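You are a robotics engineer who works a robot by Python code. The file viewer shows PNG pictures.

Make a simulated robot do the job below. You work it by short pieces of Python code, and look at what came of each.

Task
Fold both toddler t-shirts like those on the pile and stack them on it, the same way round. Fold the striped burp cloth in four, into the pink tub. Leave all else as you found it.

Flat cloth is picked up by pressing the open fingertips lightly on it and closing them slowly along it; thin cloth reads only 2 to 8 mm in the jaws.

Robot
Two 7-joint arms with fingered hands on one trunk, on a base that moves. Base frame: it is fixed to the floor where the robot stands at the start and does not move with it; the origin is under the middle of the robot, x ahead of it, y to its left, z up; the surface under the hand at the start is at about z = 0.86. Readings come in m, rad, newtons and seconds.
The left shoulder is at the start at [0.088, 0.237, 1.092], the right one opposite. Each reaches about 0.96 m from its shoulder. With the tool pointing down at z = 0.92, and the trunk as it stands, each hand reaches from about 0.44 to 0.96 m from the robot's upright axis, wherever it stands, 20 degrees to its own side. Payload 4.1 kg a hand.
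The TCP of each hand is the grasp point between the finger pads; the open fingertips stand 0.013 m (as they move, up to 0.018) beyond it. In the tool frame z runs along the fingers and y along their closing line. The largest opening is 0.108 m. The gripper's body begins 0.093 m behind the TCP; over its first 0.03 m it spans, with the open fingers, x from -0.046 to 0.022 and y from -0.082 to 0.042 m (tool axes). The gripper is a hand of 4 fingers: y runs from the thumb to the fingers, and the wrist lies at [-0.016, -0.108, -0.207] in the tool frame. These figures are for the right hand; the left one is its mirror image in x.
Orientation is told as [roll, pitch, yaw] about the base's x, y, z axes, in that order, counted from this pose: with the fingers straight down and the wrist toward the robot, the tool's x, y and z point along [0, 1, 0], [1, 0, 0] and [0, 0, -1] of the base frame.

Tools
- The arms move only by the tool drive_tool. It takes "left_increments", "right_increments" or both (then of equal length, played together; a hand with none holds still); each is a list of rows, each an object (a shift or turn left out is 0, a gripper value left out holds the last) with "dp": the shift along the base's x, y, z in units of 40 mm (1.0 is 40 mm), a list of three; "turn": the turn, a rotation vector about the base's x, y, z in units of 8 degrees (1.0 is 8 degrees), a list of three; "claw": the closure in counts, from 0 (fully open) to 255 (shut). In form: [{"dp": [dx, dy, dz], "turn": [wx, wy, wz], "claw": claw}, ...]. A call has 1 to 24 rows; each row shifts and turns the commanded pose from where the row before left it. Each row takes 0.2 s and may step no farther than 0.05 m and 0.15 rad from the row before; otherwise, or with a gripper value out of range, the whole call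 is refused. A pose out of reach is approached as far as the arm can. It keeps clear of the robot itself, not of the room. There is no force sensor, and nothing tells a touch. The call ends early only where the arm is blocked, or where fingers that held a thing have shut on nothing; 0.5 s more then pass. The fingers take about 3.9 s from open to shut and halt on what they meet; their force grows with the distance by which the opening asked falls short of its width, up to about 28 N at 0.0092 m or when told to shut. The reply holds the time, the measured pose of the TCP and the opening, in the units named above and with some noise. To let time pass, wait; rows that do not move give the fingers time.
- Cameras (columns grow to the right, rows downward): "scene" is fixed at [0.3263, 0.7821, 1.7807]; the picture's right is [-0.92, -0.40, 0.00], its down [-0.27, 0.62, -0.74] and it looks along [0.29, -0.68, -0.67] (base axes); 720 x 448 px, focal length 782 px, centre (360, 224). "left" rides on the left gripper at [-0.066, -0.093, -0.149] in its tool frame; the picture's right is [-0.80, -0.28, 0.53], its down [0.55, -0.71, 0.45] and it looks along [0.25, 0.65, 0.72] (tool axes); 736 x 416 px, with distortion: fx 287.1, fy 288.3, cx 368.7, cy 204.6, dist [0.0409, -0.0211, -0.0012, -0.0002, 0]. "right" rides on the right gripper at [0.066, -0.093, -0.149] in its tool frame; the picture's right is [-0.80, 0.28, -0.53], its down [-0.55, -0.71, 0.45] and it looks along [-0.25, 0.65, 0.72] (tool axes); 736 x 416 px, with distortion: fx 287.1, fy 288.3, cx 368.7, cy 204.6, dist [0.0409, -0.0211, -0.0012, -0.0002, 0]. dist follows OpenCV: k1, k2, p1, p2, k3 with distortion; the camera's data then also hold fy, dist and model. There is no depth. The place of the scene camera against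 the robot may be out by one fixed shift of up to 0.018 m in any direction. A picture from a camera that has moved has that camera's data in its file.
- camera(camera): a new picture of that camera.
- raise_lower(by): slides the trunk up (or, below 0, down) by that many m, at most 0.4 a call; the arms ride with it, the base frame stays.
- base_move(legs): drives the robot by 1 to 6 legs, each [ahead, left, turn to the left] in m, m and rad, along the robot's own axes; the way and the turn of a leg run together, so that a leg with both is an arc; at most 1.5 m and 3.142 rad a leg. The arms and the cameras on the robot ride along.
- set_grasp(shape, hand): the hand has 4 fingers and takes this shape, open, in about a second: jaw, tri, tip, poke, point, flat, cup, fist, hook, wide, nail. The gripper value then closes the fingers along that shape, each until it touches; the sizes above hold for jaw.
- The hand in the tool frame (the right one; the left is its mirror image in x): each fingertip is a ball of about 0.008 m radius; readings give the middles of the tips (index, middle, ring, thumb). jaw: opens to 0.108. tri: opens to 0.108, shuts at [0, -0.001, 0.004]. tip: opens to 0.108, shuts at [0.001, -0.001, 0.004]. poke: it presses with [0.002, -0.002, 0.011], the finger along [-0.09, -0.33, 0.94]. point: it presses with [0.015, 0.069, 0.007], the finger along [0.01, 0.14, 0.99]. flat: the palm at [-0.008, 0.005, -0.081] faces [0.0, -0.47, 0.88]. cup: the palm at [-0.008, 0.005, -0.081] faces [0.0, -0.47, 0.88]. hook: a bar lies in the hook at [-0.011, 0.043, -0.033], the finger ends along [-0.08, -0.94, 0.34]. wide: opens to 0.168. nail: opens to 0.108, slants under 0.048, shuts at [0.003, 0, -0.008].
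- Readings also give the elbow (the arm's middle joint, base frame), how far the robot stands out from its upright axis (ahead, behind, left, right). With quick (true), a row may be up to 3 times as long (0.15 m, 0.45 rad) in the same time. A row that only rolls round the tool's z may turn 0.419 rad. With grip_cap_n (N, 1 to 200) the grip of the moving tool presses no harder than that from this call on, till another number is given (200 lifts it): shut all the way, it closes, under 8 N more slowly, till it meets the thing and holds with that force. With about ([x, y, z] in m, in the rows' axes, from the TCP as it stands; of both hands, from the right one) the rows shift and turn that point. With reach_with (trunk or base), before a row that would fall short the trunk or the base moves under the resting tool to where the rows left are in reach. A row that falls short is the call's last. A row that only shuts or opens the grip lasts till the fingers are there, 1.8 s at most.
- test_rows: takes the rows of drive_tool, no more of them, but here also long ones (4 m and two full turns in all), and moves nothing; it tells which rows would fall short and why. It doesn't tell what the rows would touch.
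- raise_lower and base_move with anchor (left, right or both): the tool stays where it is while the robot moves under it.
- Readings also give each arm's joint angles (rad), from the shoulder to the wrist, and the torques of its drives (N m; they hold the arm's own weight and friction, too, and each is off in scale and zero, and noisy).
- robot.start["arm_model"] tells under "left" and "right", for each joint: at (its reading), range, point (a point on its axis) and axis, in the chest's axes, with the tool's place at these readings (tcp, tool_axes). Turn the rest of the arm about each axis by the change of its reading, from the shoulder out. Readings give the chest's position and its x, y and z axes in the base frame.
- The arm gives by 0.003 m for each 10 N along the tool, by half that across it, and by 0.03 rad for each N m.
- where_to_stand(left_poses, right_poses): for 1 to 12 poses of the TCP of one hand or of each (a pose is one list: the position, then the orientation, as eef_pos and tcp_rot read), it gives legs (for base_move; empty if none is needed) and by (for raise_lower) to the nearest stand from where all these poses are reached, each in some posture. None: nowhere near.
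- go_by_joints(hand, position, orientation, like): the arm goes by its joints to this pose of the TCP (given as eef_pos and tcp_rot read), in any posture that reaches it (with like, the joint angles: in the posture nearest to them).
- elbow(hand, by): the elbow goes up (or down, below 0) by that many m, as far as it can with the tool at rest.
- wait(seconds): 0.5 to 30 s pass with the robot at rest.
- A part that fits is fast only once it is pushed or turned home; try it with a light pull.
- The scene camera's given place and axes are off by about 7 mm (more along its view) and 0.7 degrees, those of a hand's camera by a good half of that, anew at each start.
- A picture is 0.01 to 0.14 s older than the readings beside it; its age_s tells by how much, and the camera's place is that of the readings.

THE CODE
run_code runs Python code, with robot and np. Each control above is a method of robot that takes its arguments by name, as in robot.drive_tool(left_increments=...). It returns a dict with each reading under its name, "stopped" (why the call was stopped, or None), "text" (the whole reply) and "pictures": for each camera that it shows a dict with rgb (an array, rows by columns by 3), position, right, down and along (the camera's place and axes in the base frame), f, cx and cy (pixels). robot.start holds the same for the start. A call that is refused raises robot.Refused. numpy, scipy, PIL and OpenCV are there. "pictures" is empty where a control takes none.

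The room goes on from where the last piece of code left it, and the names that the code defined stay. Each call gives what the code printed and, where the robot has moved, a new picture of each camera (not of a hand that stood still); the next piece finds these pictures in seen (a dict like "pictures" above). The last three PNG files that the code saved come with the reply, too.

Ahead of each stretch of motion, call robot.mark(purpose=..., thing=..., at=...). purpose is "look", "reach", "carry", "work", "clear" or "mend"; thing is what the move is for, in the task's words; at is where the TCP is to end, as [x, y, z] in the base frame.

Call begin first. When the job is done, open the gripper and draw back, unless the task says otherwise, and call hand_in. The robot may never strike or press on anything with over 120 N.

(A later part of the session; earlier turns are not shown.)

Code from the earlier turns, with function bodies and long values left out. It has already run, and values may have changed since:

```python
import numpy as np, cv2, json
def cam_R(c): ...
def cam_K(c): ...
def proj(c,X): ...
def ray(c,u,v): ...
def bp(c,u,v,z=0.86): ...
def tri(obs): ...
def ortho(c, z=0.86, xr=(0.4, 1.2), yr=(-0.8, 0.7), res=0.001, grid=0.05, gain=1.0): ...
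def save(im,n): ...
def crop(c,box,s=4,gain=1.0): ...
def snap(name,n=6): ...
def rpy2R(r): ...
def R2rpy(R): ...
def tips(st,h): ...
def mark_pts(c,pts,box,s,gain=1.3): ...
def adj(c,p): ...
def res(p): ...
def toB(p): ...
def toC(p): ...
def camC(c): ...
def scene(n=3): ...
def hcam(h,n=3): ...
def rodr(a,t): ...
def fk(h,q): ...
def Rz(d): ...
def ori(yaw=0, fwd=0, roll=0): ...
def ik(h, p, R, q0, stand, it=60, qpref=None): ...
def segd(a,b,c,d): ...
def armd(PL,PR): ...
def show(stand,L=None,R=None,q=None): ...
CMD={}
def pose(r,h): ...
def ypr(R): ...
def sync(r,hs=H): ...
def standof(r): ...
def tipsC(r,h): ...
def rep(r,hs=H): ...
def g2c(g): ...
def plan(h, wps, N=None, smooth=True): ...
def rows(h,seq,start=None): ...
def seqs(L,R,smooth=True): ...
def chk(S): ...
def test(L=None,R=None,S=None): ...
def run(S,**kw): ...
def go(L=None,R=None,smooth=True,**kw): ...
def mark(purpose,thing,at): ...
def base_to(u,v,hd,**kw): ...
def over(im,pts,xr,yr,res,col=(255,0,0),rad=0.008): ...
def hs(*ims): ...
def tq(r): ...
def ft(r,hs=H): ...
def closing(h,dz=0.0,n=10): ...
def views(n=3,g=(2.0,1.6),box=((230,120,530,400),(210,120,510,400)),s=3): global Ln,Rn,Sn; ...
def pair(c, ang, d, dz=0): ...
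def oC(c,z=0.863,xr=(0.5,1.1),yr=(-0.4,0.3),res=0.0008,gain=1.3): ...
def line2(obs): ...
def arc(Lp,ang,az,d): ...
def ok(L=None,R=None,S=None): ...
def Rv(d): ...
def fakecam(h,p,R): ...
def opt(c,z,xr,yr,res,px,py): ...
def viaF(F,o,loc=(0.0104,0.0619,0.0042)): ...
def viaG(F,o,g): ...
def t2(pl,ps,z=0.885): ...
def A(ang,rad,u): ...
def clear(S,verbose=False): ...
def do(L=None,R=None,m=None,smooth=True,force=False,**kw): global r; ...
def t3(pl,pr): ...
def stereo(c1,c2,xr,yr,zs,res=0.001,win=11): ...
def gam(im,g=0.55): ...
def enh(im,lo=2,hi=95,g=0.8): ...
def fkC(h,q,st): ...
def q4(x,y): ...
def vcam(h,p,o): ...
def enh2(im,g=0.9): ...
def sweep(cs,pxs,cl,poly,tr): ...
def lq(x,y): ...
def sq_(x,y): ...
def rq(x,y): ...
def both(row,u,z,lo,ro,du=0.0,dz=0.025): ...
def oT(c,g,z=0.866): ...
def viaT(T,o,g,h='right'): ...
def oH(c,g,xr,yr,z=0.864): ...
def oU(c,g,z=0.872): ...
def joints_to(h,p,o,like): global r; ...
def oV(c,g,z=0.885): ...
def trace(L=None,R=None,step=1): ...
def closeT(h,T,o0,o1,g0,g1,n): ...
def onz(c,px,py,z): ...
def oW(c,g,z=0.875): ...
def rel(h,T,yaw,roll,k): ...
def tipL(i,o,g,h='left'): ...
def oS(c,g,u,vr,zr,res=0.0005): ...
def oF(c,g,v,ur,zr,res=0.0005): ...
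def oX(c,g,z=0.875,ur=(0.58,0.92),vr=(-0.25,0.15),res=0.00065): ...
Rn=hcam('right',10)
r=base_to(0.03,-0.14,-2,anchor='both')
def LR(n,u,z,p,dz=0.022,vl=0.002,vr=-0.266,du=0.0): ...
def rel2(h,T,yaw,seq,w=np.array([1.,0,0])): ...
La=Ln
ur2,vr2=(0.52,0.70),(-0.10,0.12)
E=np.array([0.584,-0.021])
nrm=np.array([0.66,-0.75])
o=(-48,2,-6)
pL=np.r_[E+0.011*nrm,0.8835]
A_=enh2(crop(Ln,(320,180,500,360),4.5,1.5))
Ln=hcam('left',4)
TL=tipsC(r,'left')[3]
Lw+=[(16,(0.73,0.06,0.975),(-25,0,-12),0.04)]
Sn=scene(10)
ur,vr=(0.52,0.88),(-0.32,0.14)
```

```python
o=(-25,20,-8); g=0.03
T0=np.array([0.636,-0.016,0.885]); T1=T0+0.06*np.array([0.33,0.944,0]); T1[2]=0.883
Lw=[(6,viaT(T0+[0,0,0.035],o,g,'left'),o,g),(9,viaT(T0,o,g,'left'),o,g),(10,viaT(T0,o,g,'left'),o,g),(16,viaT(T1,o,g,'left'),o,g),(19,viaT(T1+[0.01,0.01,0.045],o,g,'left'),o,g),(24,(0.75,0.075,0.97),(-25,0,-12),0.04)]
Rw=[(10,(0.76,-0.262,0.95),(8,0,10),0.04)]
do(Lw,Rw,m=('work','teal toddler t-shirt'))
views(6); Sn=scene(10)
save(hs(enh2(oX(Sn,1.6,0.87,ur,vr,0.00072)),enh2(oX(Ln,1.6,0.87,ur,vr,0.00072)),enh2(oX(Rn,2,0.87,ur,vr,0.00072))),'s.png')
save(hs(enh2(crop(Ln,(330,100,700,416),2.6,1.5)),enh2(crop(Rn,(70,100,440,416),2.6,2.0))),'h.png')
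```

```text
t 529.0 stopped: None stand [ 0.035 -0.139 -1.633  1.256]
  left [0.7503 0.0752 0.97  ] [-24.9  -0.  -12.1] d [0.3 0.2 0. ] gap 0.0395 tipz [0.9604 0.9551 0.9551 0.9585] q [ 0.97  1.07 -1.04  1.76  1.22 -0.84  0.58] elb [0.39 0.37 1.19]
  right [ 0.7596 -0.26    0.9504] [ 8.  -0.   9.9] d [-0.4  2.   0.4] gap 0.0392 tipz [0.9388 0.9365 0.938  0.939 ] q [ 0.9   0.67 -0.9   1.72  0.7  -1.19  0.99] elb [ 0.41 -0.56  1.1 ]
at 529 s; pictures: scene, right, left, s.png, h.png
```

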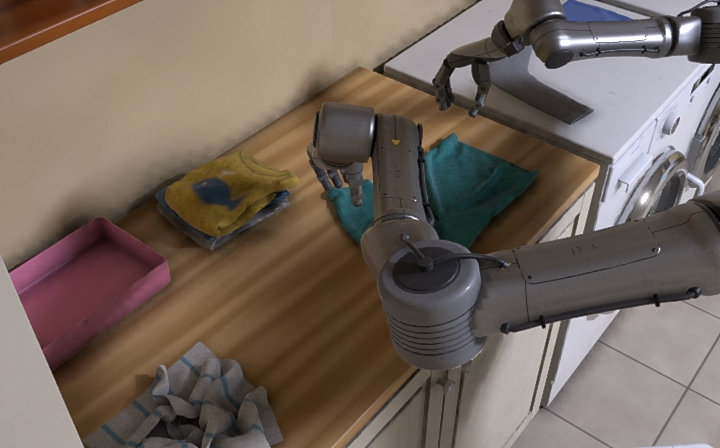

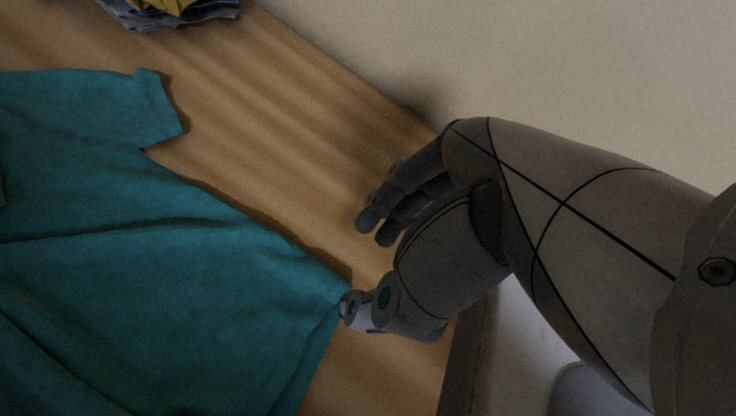

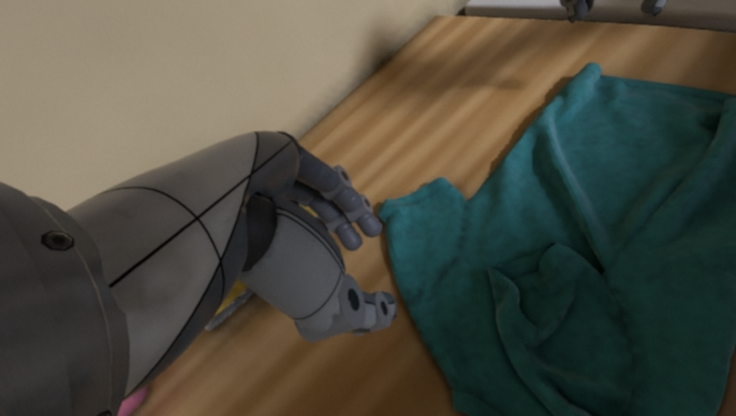

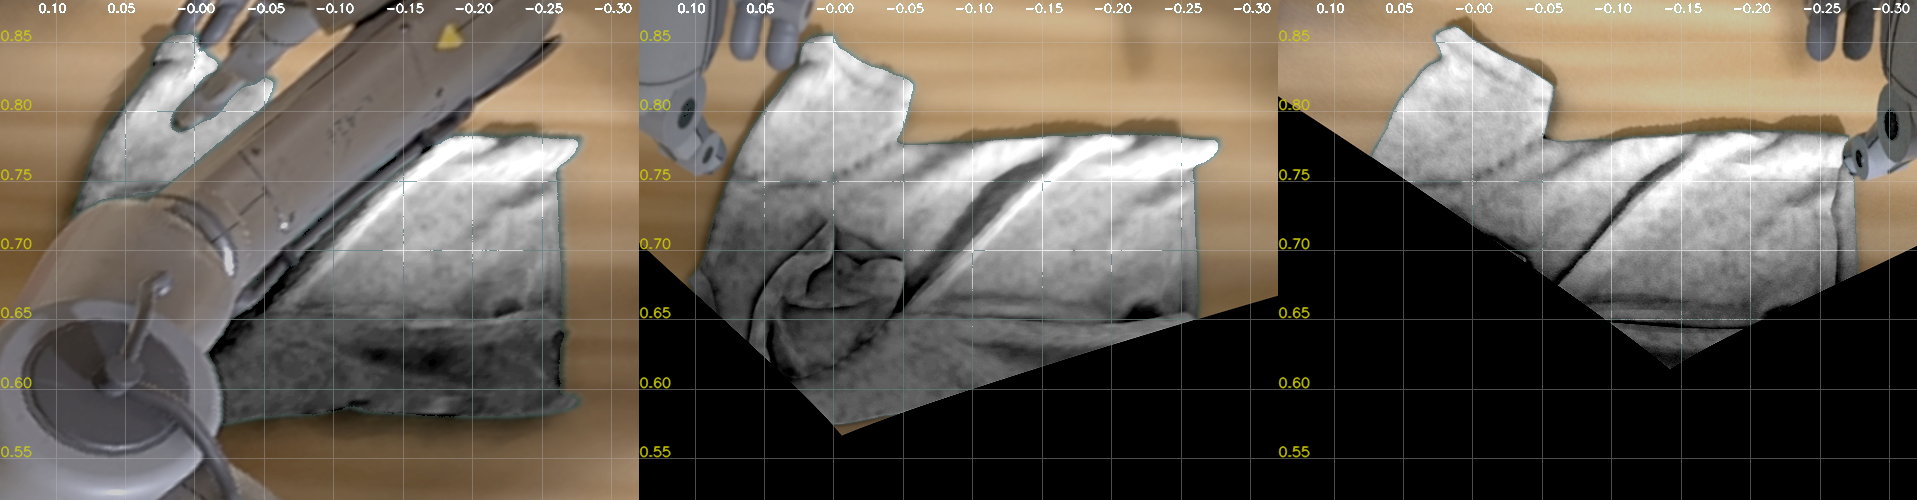

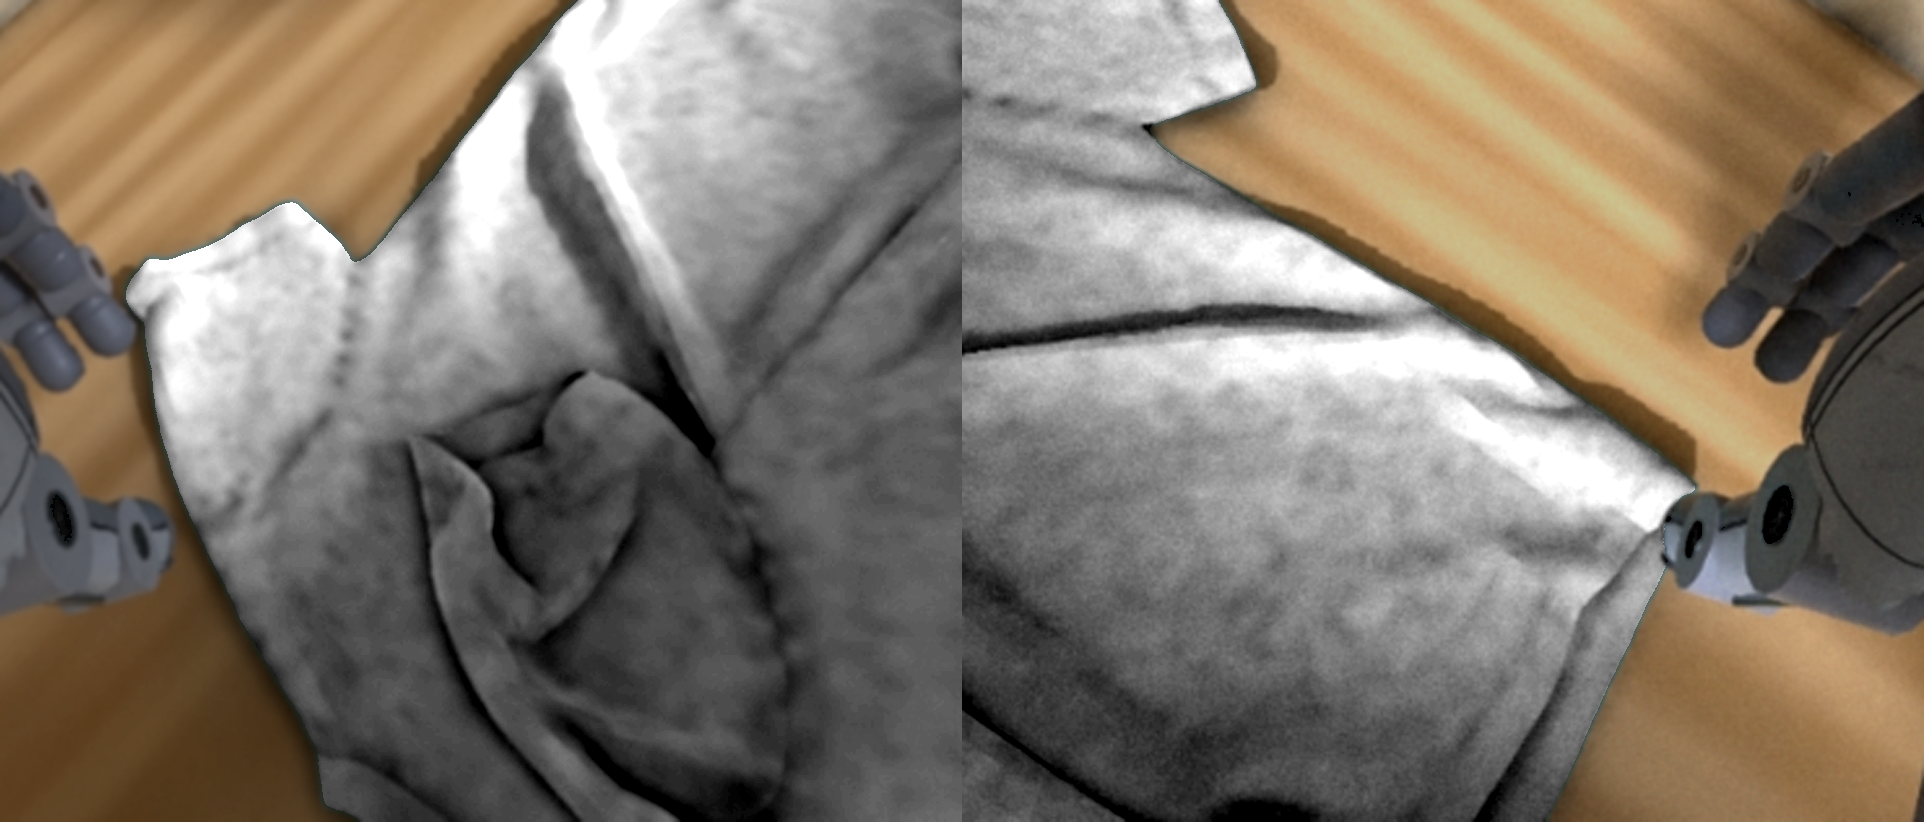

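```python
TL=np.array([0.818,0.008,0.869]); TR=np.array([0.748,-0.251,0.869]); oL=(-32,0,-6); oR=(6,0,6); g=0.04
pL=viaT(TL,oL,g,'left'); pR=viaT(TR,oR,g,'right'); up=np.array([0,0,0.04])
do([(6,pL+up,oL,g),(11,pL,oL,g)],[(6,pR+up,oR,g),(11,pR,oR,g)],m=('reach','teal toddler t-shirt'))
print(np.round(tipsC(r,'left'),3)); print(np.round(tipsC(r,'right'),3))
views(4,box=((260,150,480,390),(280,150,500,390)),s=4)
```

```text
t 531.7 stopped: None stand [ 0.035 -0.139 -1.633  1.257]
  left [ 0.8409 -0.0078  0.8744] [-32.2   0.4  -6.1] d [0.  0.4 2.2] gap 0.04 tipz [0.864  0.8606 0.8626 0.8629] q [ 1.07  0.66 -1.16  1.22  1.22 -0.74  0.26] elb [0.46 0.24 1.14]
  right [ 0.7745 -0.245   0.8739] [ 6.  -0.1  6. ] d [-1.1  1.5  1.7] gap 0.0395 tipz [0.8616 0.8606 0.8633 0.8627] q [ 0.87  0.55 -0.98  1.53  0.54 -1.11  1.01] elb [ 0.41 -0.52  1.06]
[[ 0.86  -0.031  0.872]
 [ 0.87  -0.015  0.869]
 [ 0.88   0.001  0.871]
 [ 0.819  0.008  0.871]]
[[ 0.8   -0.234  0.87 ]
 [ 0.803 -0.252  0.869]
 [ 0.805 -0.27   0.871]
 [ 0.747 -0.25   0.871]]
at 532 s; pictures: scene, right, left, h.png
```

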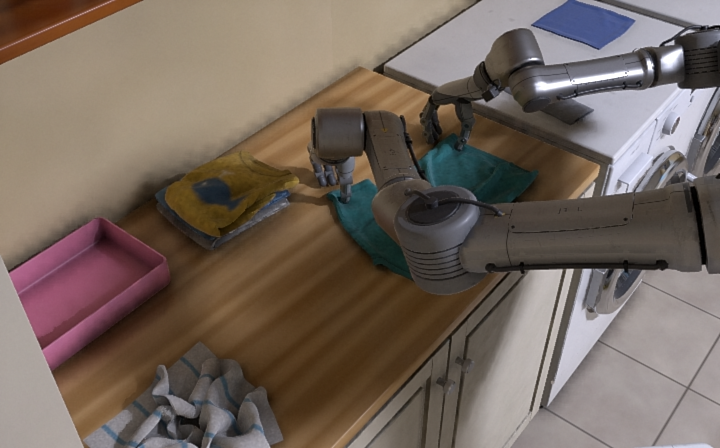

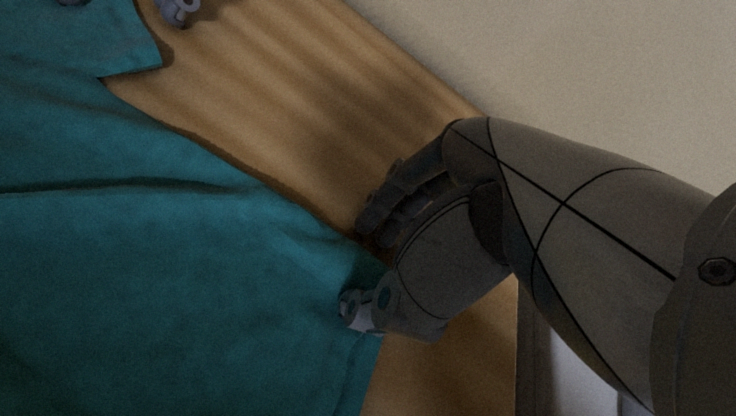

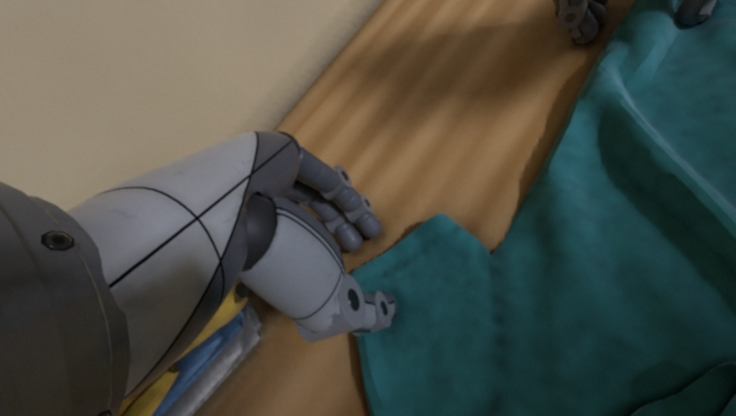

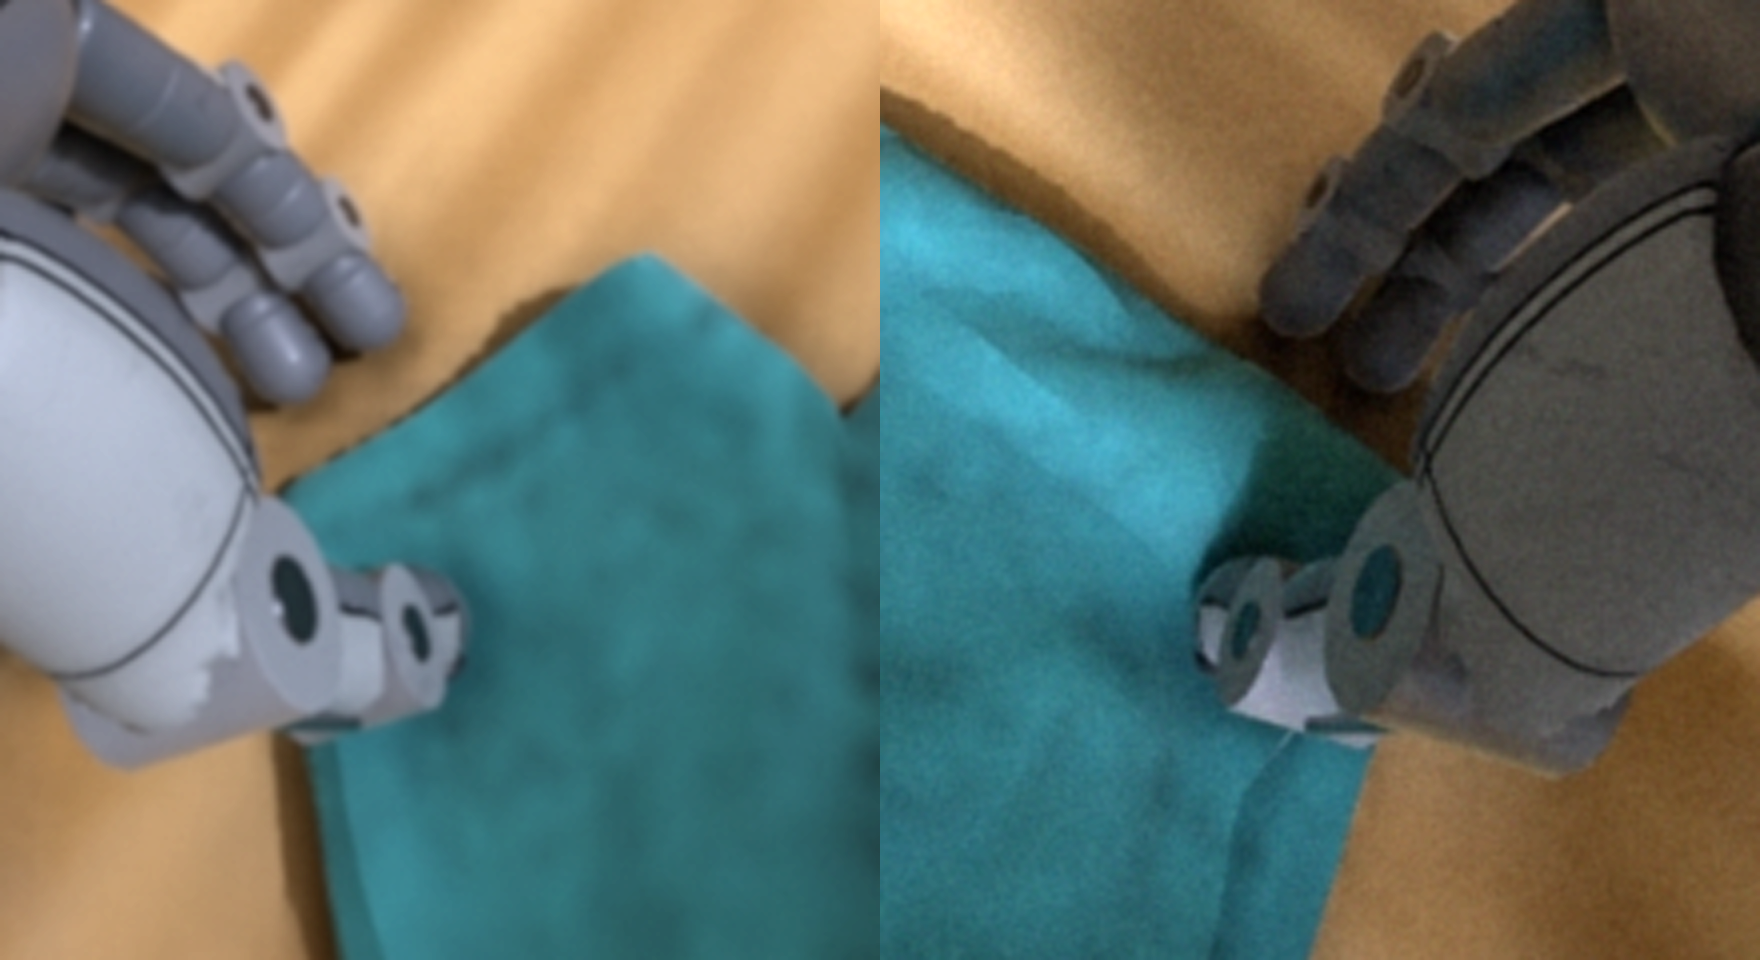

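```python
TL[2]=TR[2]=0.8692
Lw=closeT('left',TL,oL,(-32,-2,-6),0.04,0.012,7)+[(9,viaT(TL,(-32,-2,-6),0.008,'left'),None,0.0),(12,None,None,0.0)]
Rw=closeT('right',TR,oR,(6,-2,6),0.04,0.012,7)+[(9,viaT(TR,(6,-2,6),0.008,'right'),None,0.0),(12,None,None,0.0)]
do(Lw,Rw,m=('reach','teal toddler t-shirt'),smooth=False)
do([(5,(0.812,0.002,0.925),(-25,3,-6),None)],[(5,(0.75,-0.251,0.897),(5,3,6),None)],m=('work','teal toddler t-shirt'))
print(r['left_fingertips'],r['right_fingertips'])
views(4,box=((260,150,480,390),(280,150,500,390)),s=4)
```

```text
t 534.6 stopped: None stand [ 0.035 -0.139 -1.633  1.256]
  left [0.8285 0.0028 0.8732] [-32.1  -1.8  -6.1] d [-0.1  0.6  1.5] gap 0.0019 tipz [0.8616 0.8641 0.8618 0.8676] q [ 1.07  0.69 -1.16  1.26  1.22 -0.78  0.28] elb [0.46 0.25 1.14]
  right [ 0.7592 -0.2489  0.873 ] [ 6.  -1.9  5.9] d [-0.9  1.5  1.3] gap 0.0 tipz [0.8623 0.8608 0.8608 0.8657] q [ 0.86  0.57 -1.    1.58  0.57 -1.15  1.02] elb [ 0.41 -0.53  1.06]
t 536.4 stopped: stopped in row 5 (left hand): the held thing left the tool; the commanded pose is now the measured one stand [ 0.035 -0.139 -1.633  1.257]
  left [0.812  0.0025 0.9251] [-25.    3.4  -6. ] d [-0.   0.5  0.1] gap 0.0 tipz [0.9141 0.9152 0.9142 0.9194] q [ 1.02  0.81 -1.12  1.53  0.96 -0.8   0.65] elb [0.44 0.29 1.15]
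  right [ 0.7493 -0.2491  0.8979] [5.1 3.1 5.9] d [-0.7  1.9  0.9] gap 0.0 tipz [0.8861 0.8856 0.886  0.8892] q [ 0.82  0.6  -0.98  1.7   0.46 -1.18  1.09] elb [ 0.39 -0.54  1.06]
time: 536.4
left_eef_pos: [0.7816, -0.22, 0.9251]
left_tcp_rot: [-0.105, -0.059, -0.714]
left_finger_gap: 0.0
left_shape: jaw
left_fingertips: [[-0.0106, 0.0086, 0.0046], [0.0096, 0.0003, 0.0009], [0.0269, 0.0034, 0.0003], [-0.0038, 0.0062, -0.0015]]
left_joint angles: [1.018, 0.806, -1.117, 1.529, 0.956, -0.803, 0.648]
left_joint torques: [23.89, 10.59, 10.34, 2.12, -1.07, 0.77, 0.14]
left_elbow: [0.502, 0.16, 1.151]
right_eef_pos: [0.6524, -0.4449, 0.8979]
right_tcp_rot: [0.103, -0.054, -0.188]
right_finger_gap: 0.0
right_shape: jaw
right_fingertips: [[0.012, 0.0091, 0.0056], [-0.0102, 0.006
[[-0.0106, 0.0086, 0.0046], [0.0096, 0.0003, 0.0009], [0.0269, 0.0034, 0.0003], [-0.0038, 0.0062, -0.0015]] [[0.012, 0.0091, 0.0056], [-0.0102, 0.0061, 0.0036], [-0.0279, 0.0003, 0.0011], [0.0021, -0.0009, 0.0009]]
at 537 s; pictures: scene, right, left, h.png
```

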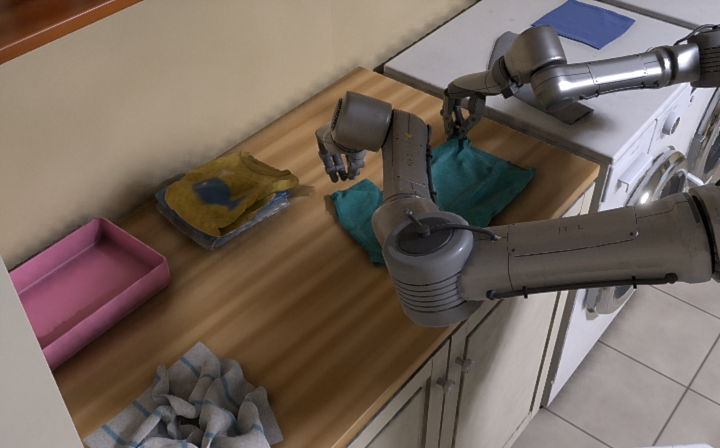

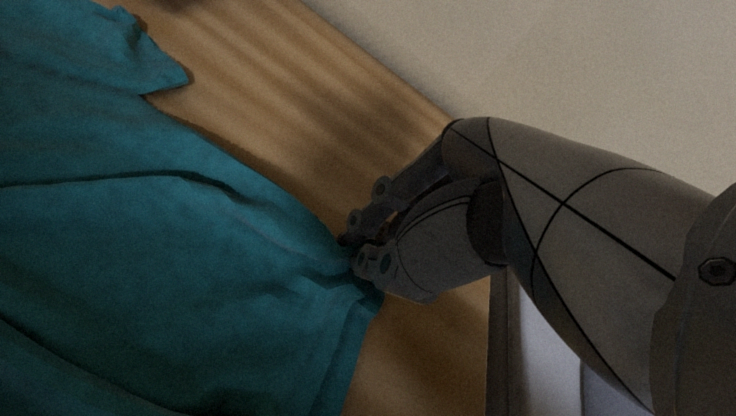

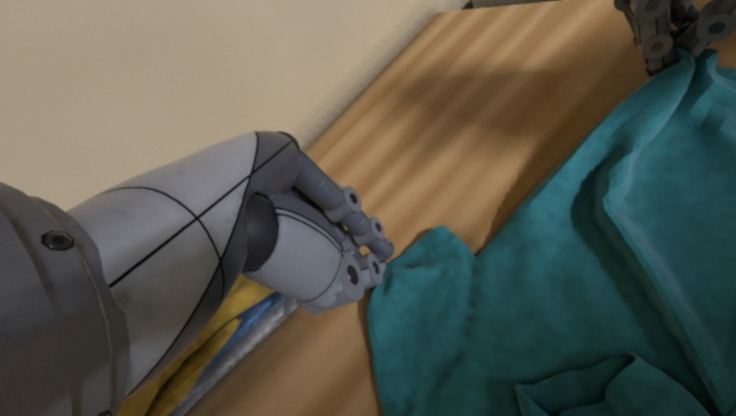

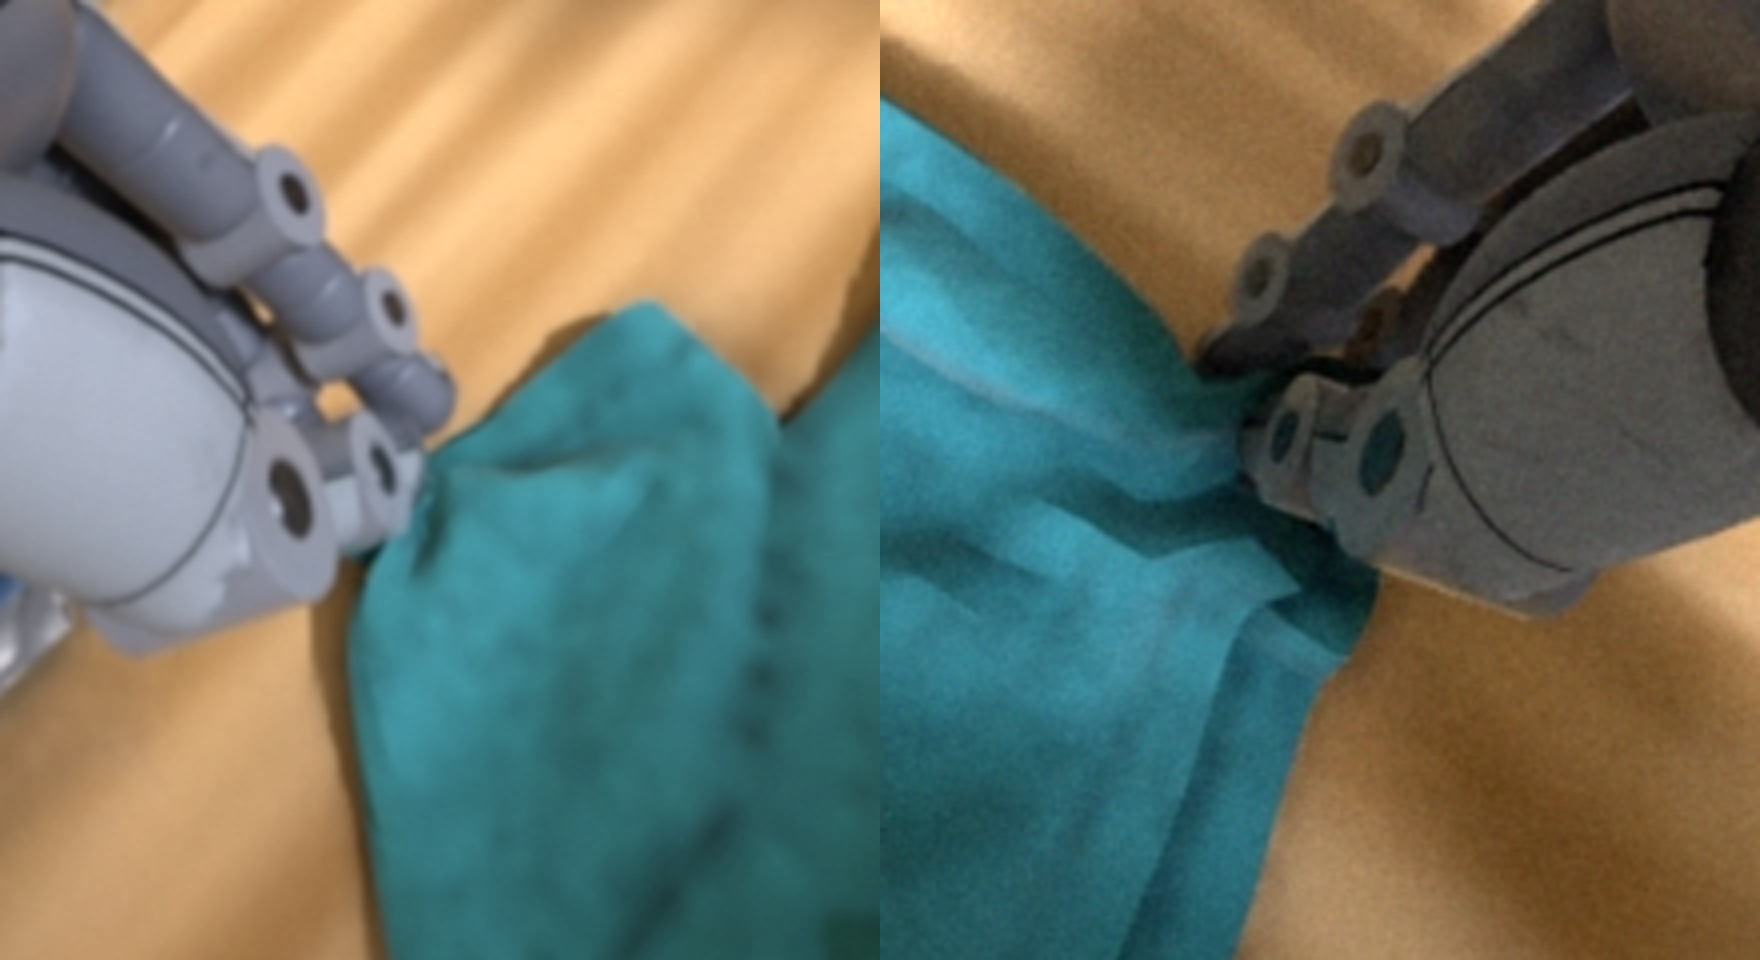

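```python
CMD['left'][2]=255; CMD['right'][2]=255
Sn=scene(8)
ur2,vr2=(0.72,0.90),(-0.09,0.09)
save(hs(enh2(oX(Ln,1.6,0.866,ur2,vr2,0.0003)),enh2(oX(Sn,1.6,0.866,ur2,vr2,0.0003)),enh2(oX(Rn,2,0.866,ur2,vr2,0.0003))),'s.png')
```

```text
at 537 s; pictures: s.png
```

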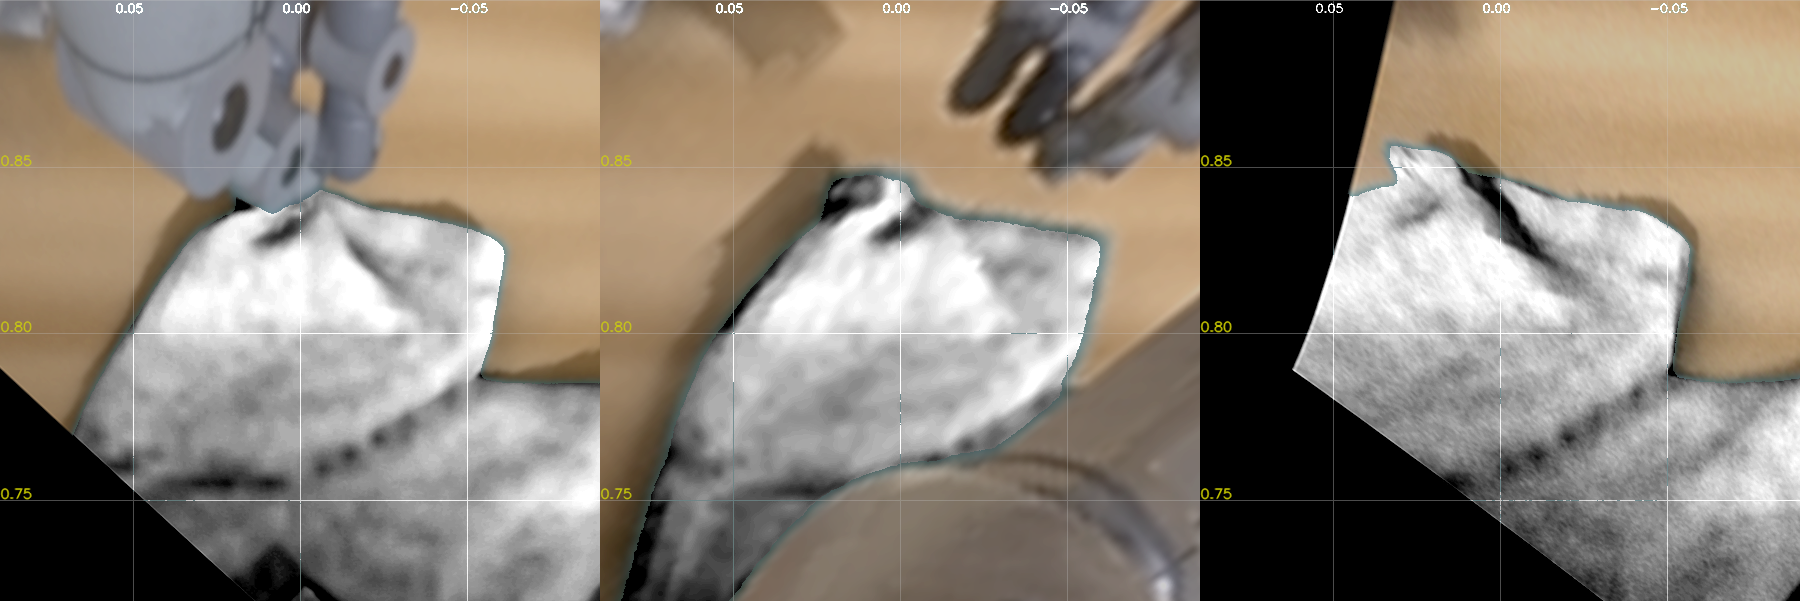

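```python
TL=np.array([0.797,0.006,0.8692]); oL=(-12,0,-6); g=0.044
pL=viaT(TL,oL,g,'left')
do([(8,pL+[0,0,0.03],oL,g),(12,pL,oL,g)],None,m=('mend','teal toddler t-shirt'))
Lw=closeT('left',TL,oL,(-12,-2,-6),g,0.012,7)+[(9,viaT(TL,(-12,-2,-6),0.008,'left'),None,0.0),(12,None,None,0.0),(17,(0.792,0.004,0.922),(-8,3,-6),0.0)]
do(Lw,None,m=('mend','teal toddler t-shirt'),smooth=False)
print(r['left_fingertips'])
views(4,box=((260,150,480,390),(280,150,500,390)),s=4)
```

```text
t 539.6 stopped: None stand [ 0.035 -0.139 -1.633  1.257]
  left [ 0.826  -0.0025  0.8745] [-12.1  -0.2  -6. ] d [ 0.  -0.4  2.1] gap 0.0416 tipz [0.8628 0.8615 0.8634 0.8638] q [ 0.98  0.68 -1.12  1.39  0.78 -0.88  0.88] elb [0.45 0.25 1.12]
t 543.6 stopped: None stand [ 0.035 -0.139 -1.633  1.256]
  left [0.7911 0.0045 0.9227] [-8.1  3.  -6. ] d [-0.9  0.5  0.7] gap 0.0058 tipz [0.9112 0.91   0.912  0.9148] q [ 0.94  0.79 -1.08  1.66  0.65 -1.01  1.08] elb [0.43 0.29 1.12]
[[-0.0087, 0.0145, 0.0052], [0.0105, 0.0109, 0.0042], [0.0274, 0.0055, 0.0001], [-0.0025, 0.0012, 0.0002]]
at 544 s; pictures: scene, left, h.png
```

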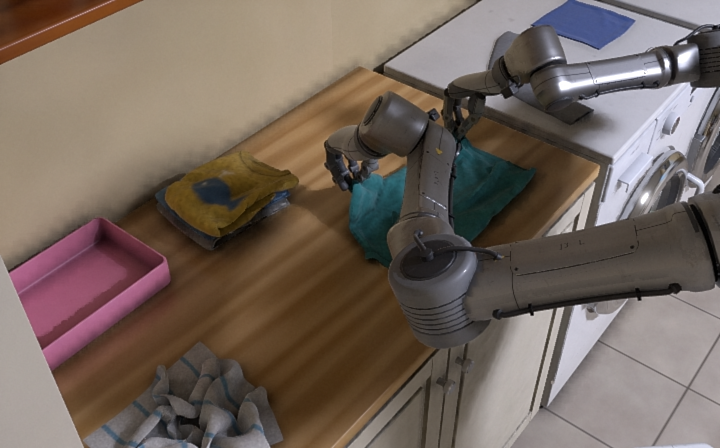

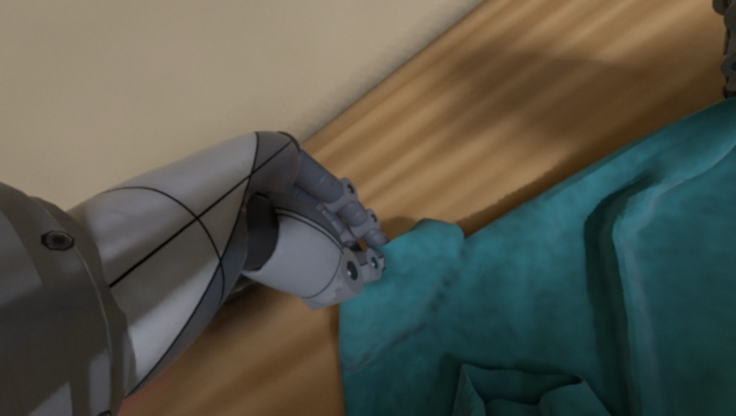

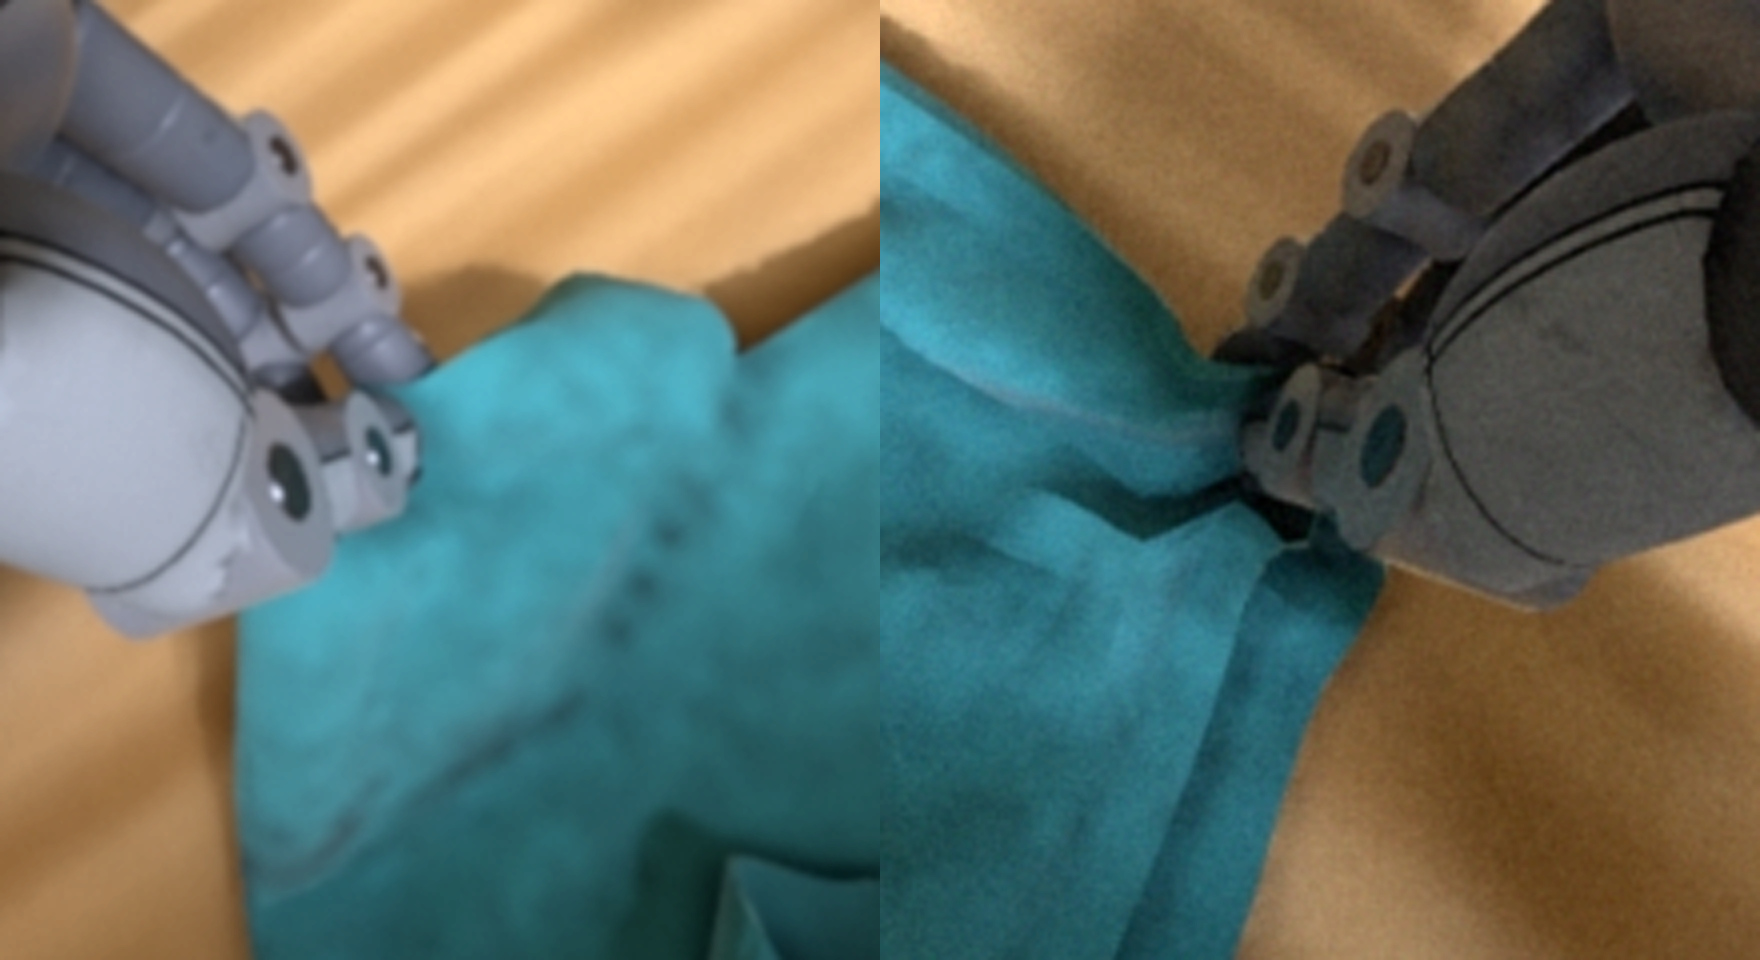

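```python
Lw=[(4,(0.748,0.004,0.945),(-3,12,-6),None),(8,(0.70,0.004,0.936),(4,24,-6),None),(12,(0.660,0.005,0.903),(8,36,-6),None)]
Rw=[(4,(0.737,-0.25,0.908),(4,12,6),None),(8,(0.717,-0.25,0.906),(2,22,6),None),(12,(0.699,-0.25,0.89),(0,32,6),None)]
trace(Lw,Rw,4)
do(Lw,Rw,m=('work','teal toddler t-shirt'))
views(6); Sn=scene(10)
ur,vr=(0.52,0.82),(-0.32,0.14)
save(hs(enh2(oX(Sn,1.6,0.875,ur,vr,0.00072)),enh2(oX(Ln,1.6,0.875,ur,vr,0.00072)),enh2(oX(Rn,2,0.875,ur,vr,0.00072))),'s.png')
save(hs(enh2(crop(Ln,(280,100,650,416),2.6,1.5)),enh2(crop(Rn,(100,100,470,416),2.6,2.0))),'h.png')
```

```text
0  l [ 0.92  0.79 -1.07  1.68  0.58 -1.02  1.13] el [0.42 0.3  1.12] e 0.000 r [ 0.81  0.6  -0.98  1.69  0.42 -1.15  1.1 ] el [ 0.39 -0.54  1.06] e 0.000 0.26
4  l [ 0.76  0.82 -1.03  1.91  0.23 -1.14  1.35] el [0.38 0.32 1.08] e 0.000 r [ 0.71  0.6  -0.97  1.78  0.16 -1.12  1.2 ] el [ 0.36 -0.55  1.03] e 0.000 0.26
8  l [ 0.57  0.76 -1.03  2.   -0.23 -1.24  1.5 ] el [0.33 0.31 1.02] e 0.000 r [ 0.58  0.58 -0.96  1.82 -0.16 -1.07  1.29] el [ 0.32 -0.55  0.99] e 0.000 0.26
11  l [ 0.42  0.69 -1.05  1.95 -0.58 -1.23  1.61] el [0.29 0.3  0.98] e 0.000 r [ 0.46  0.53 -0.95  1.79 -0.43 -0.99  1.38] el [ 0.29 -0.54  0.96] e 0.000 0.26
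every row is in reach
t 547.4 stopped: None stand [ 0.035 -0.139 -1.633  1.256]
  left [0.6602 0.0047 0.9037] [ 7.8 35.8 -6.2] d [ 0.2 -0.3  0.7] gap 0.0032 tipz [0.8996 0.8976 0.8964 0.8958] q [ 0.47  0.74 -1.13  1.98 -0.56 -1.27  1.67] elb [0.3  0.32 1.  ]
  right [ 0.6982 -0.2503  0.89  ] [ 0.1 32.1  5.9] d [-0.8 -0.3  0. ] gap 0.0 tipz [0.8829 0.8794 0.8788 0.8809] q [ 0.47  0.56 -0.98  1.82 -0.44 -1.01  1.41] elb [ 0.29 -0.55  0.97]
at 548 s; pictures: scene, right, left, s.png, h.png
```

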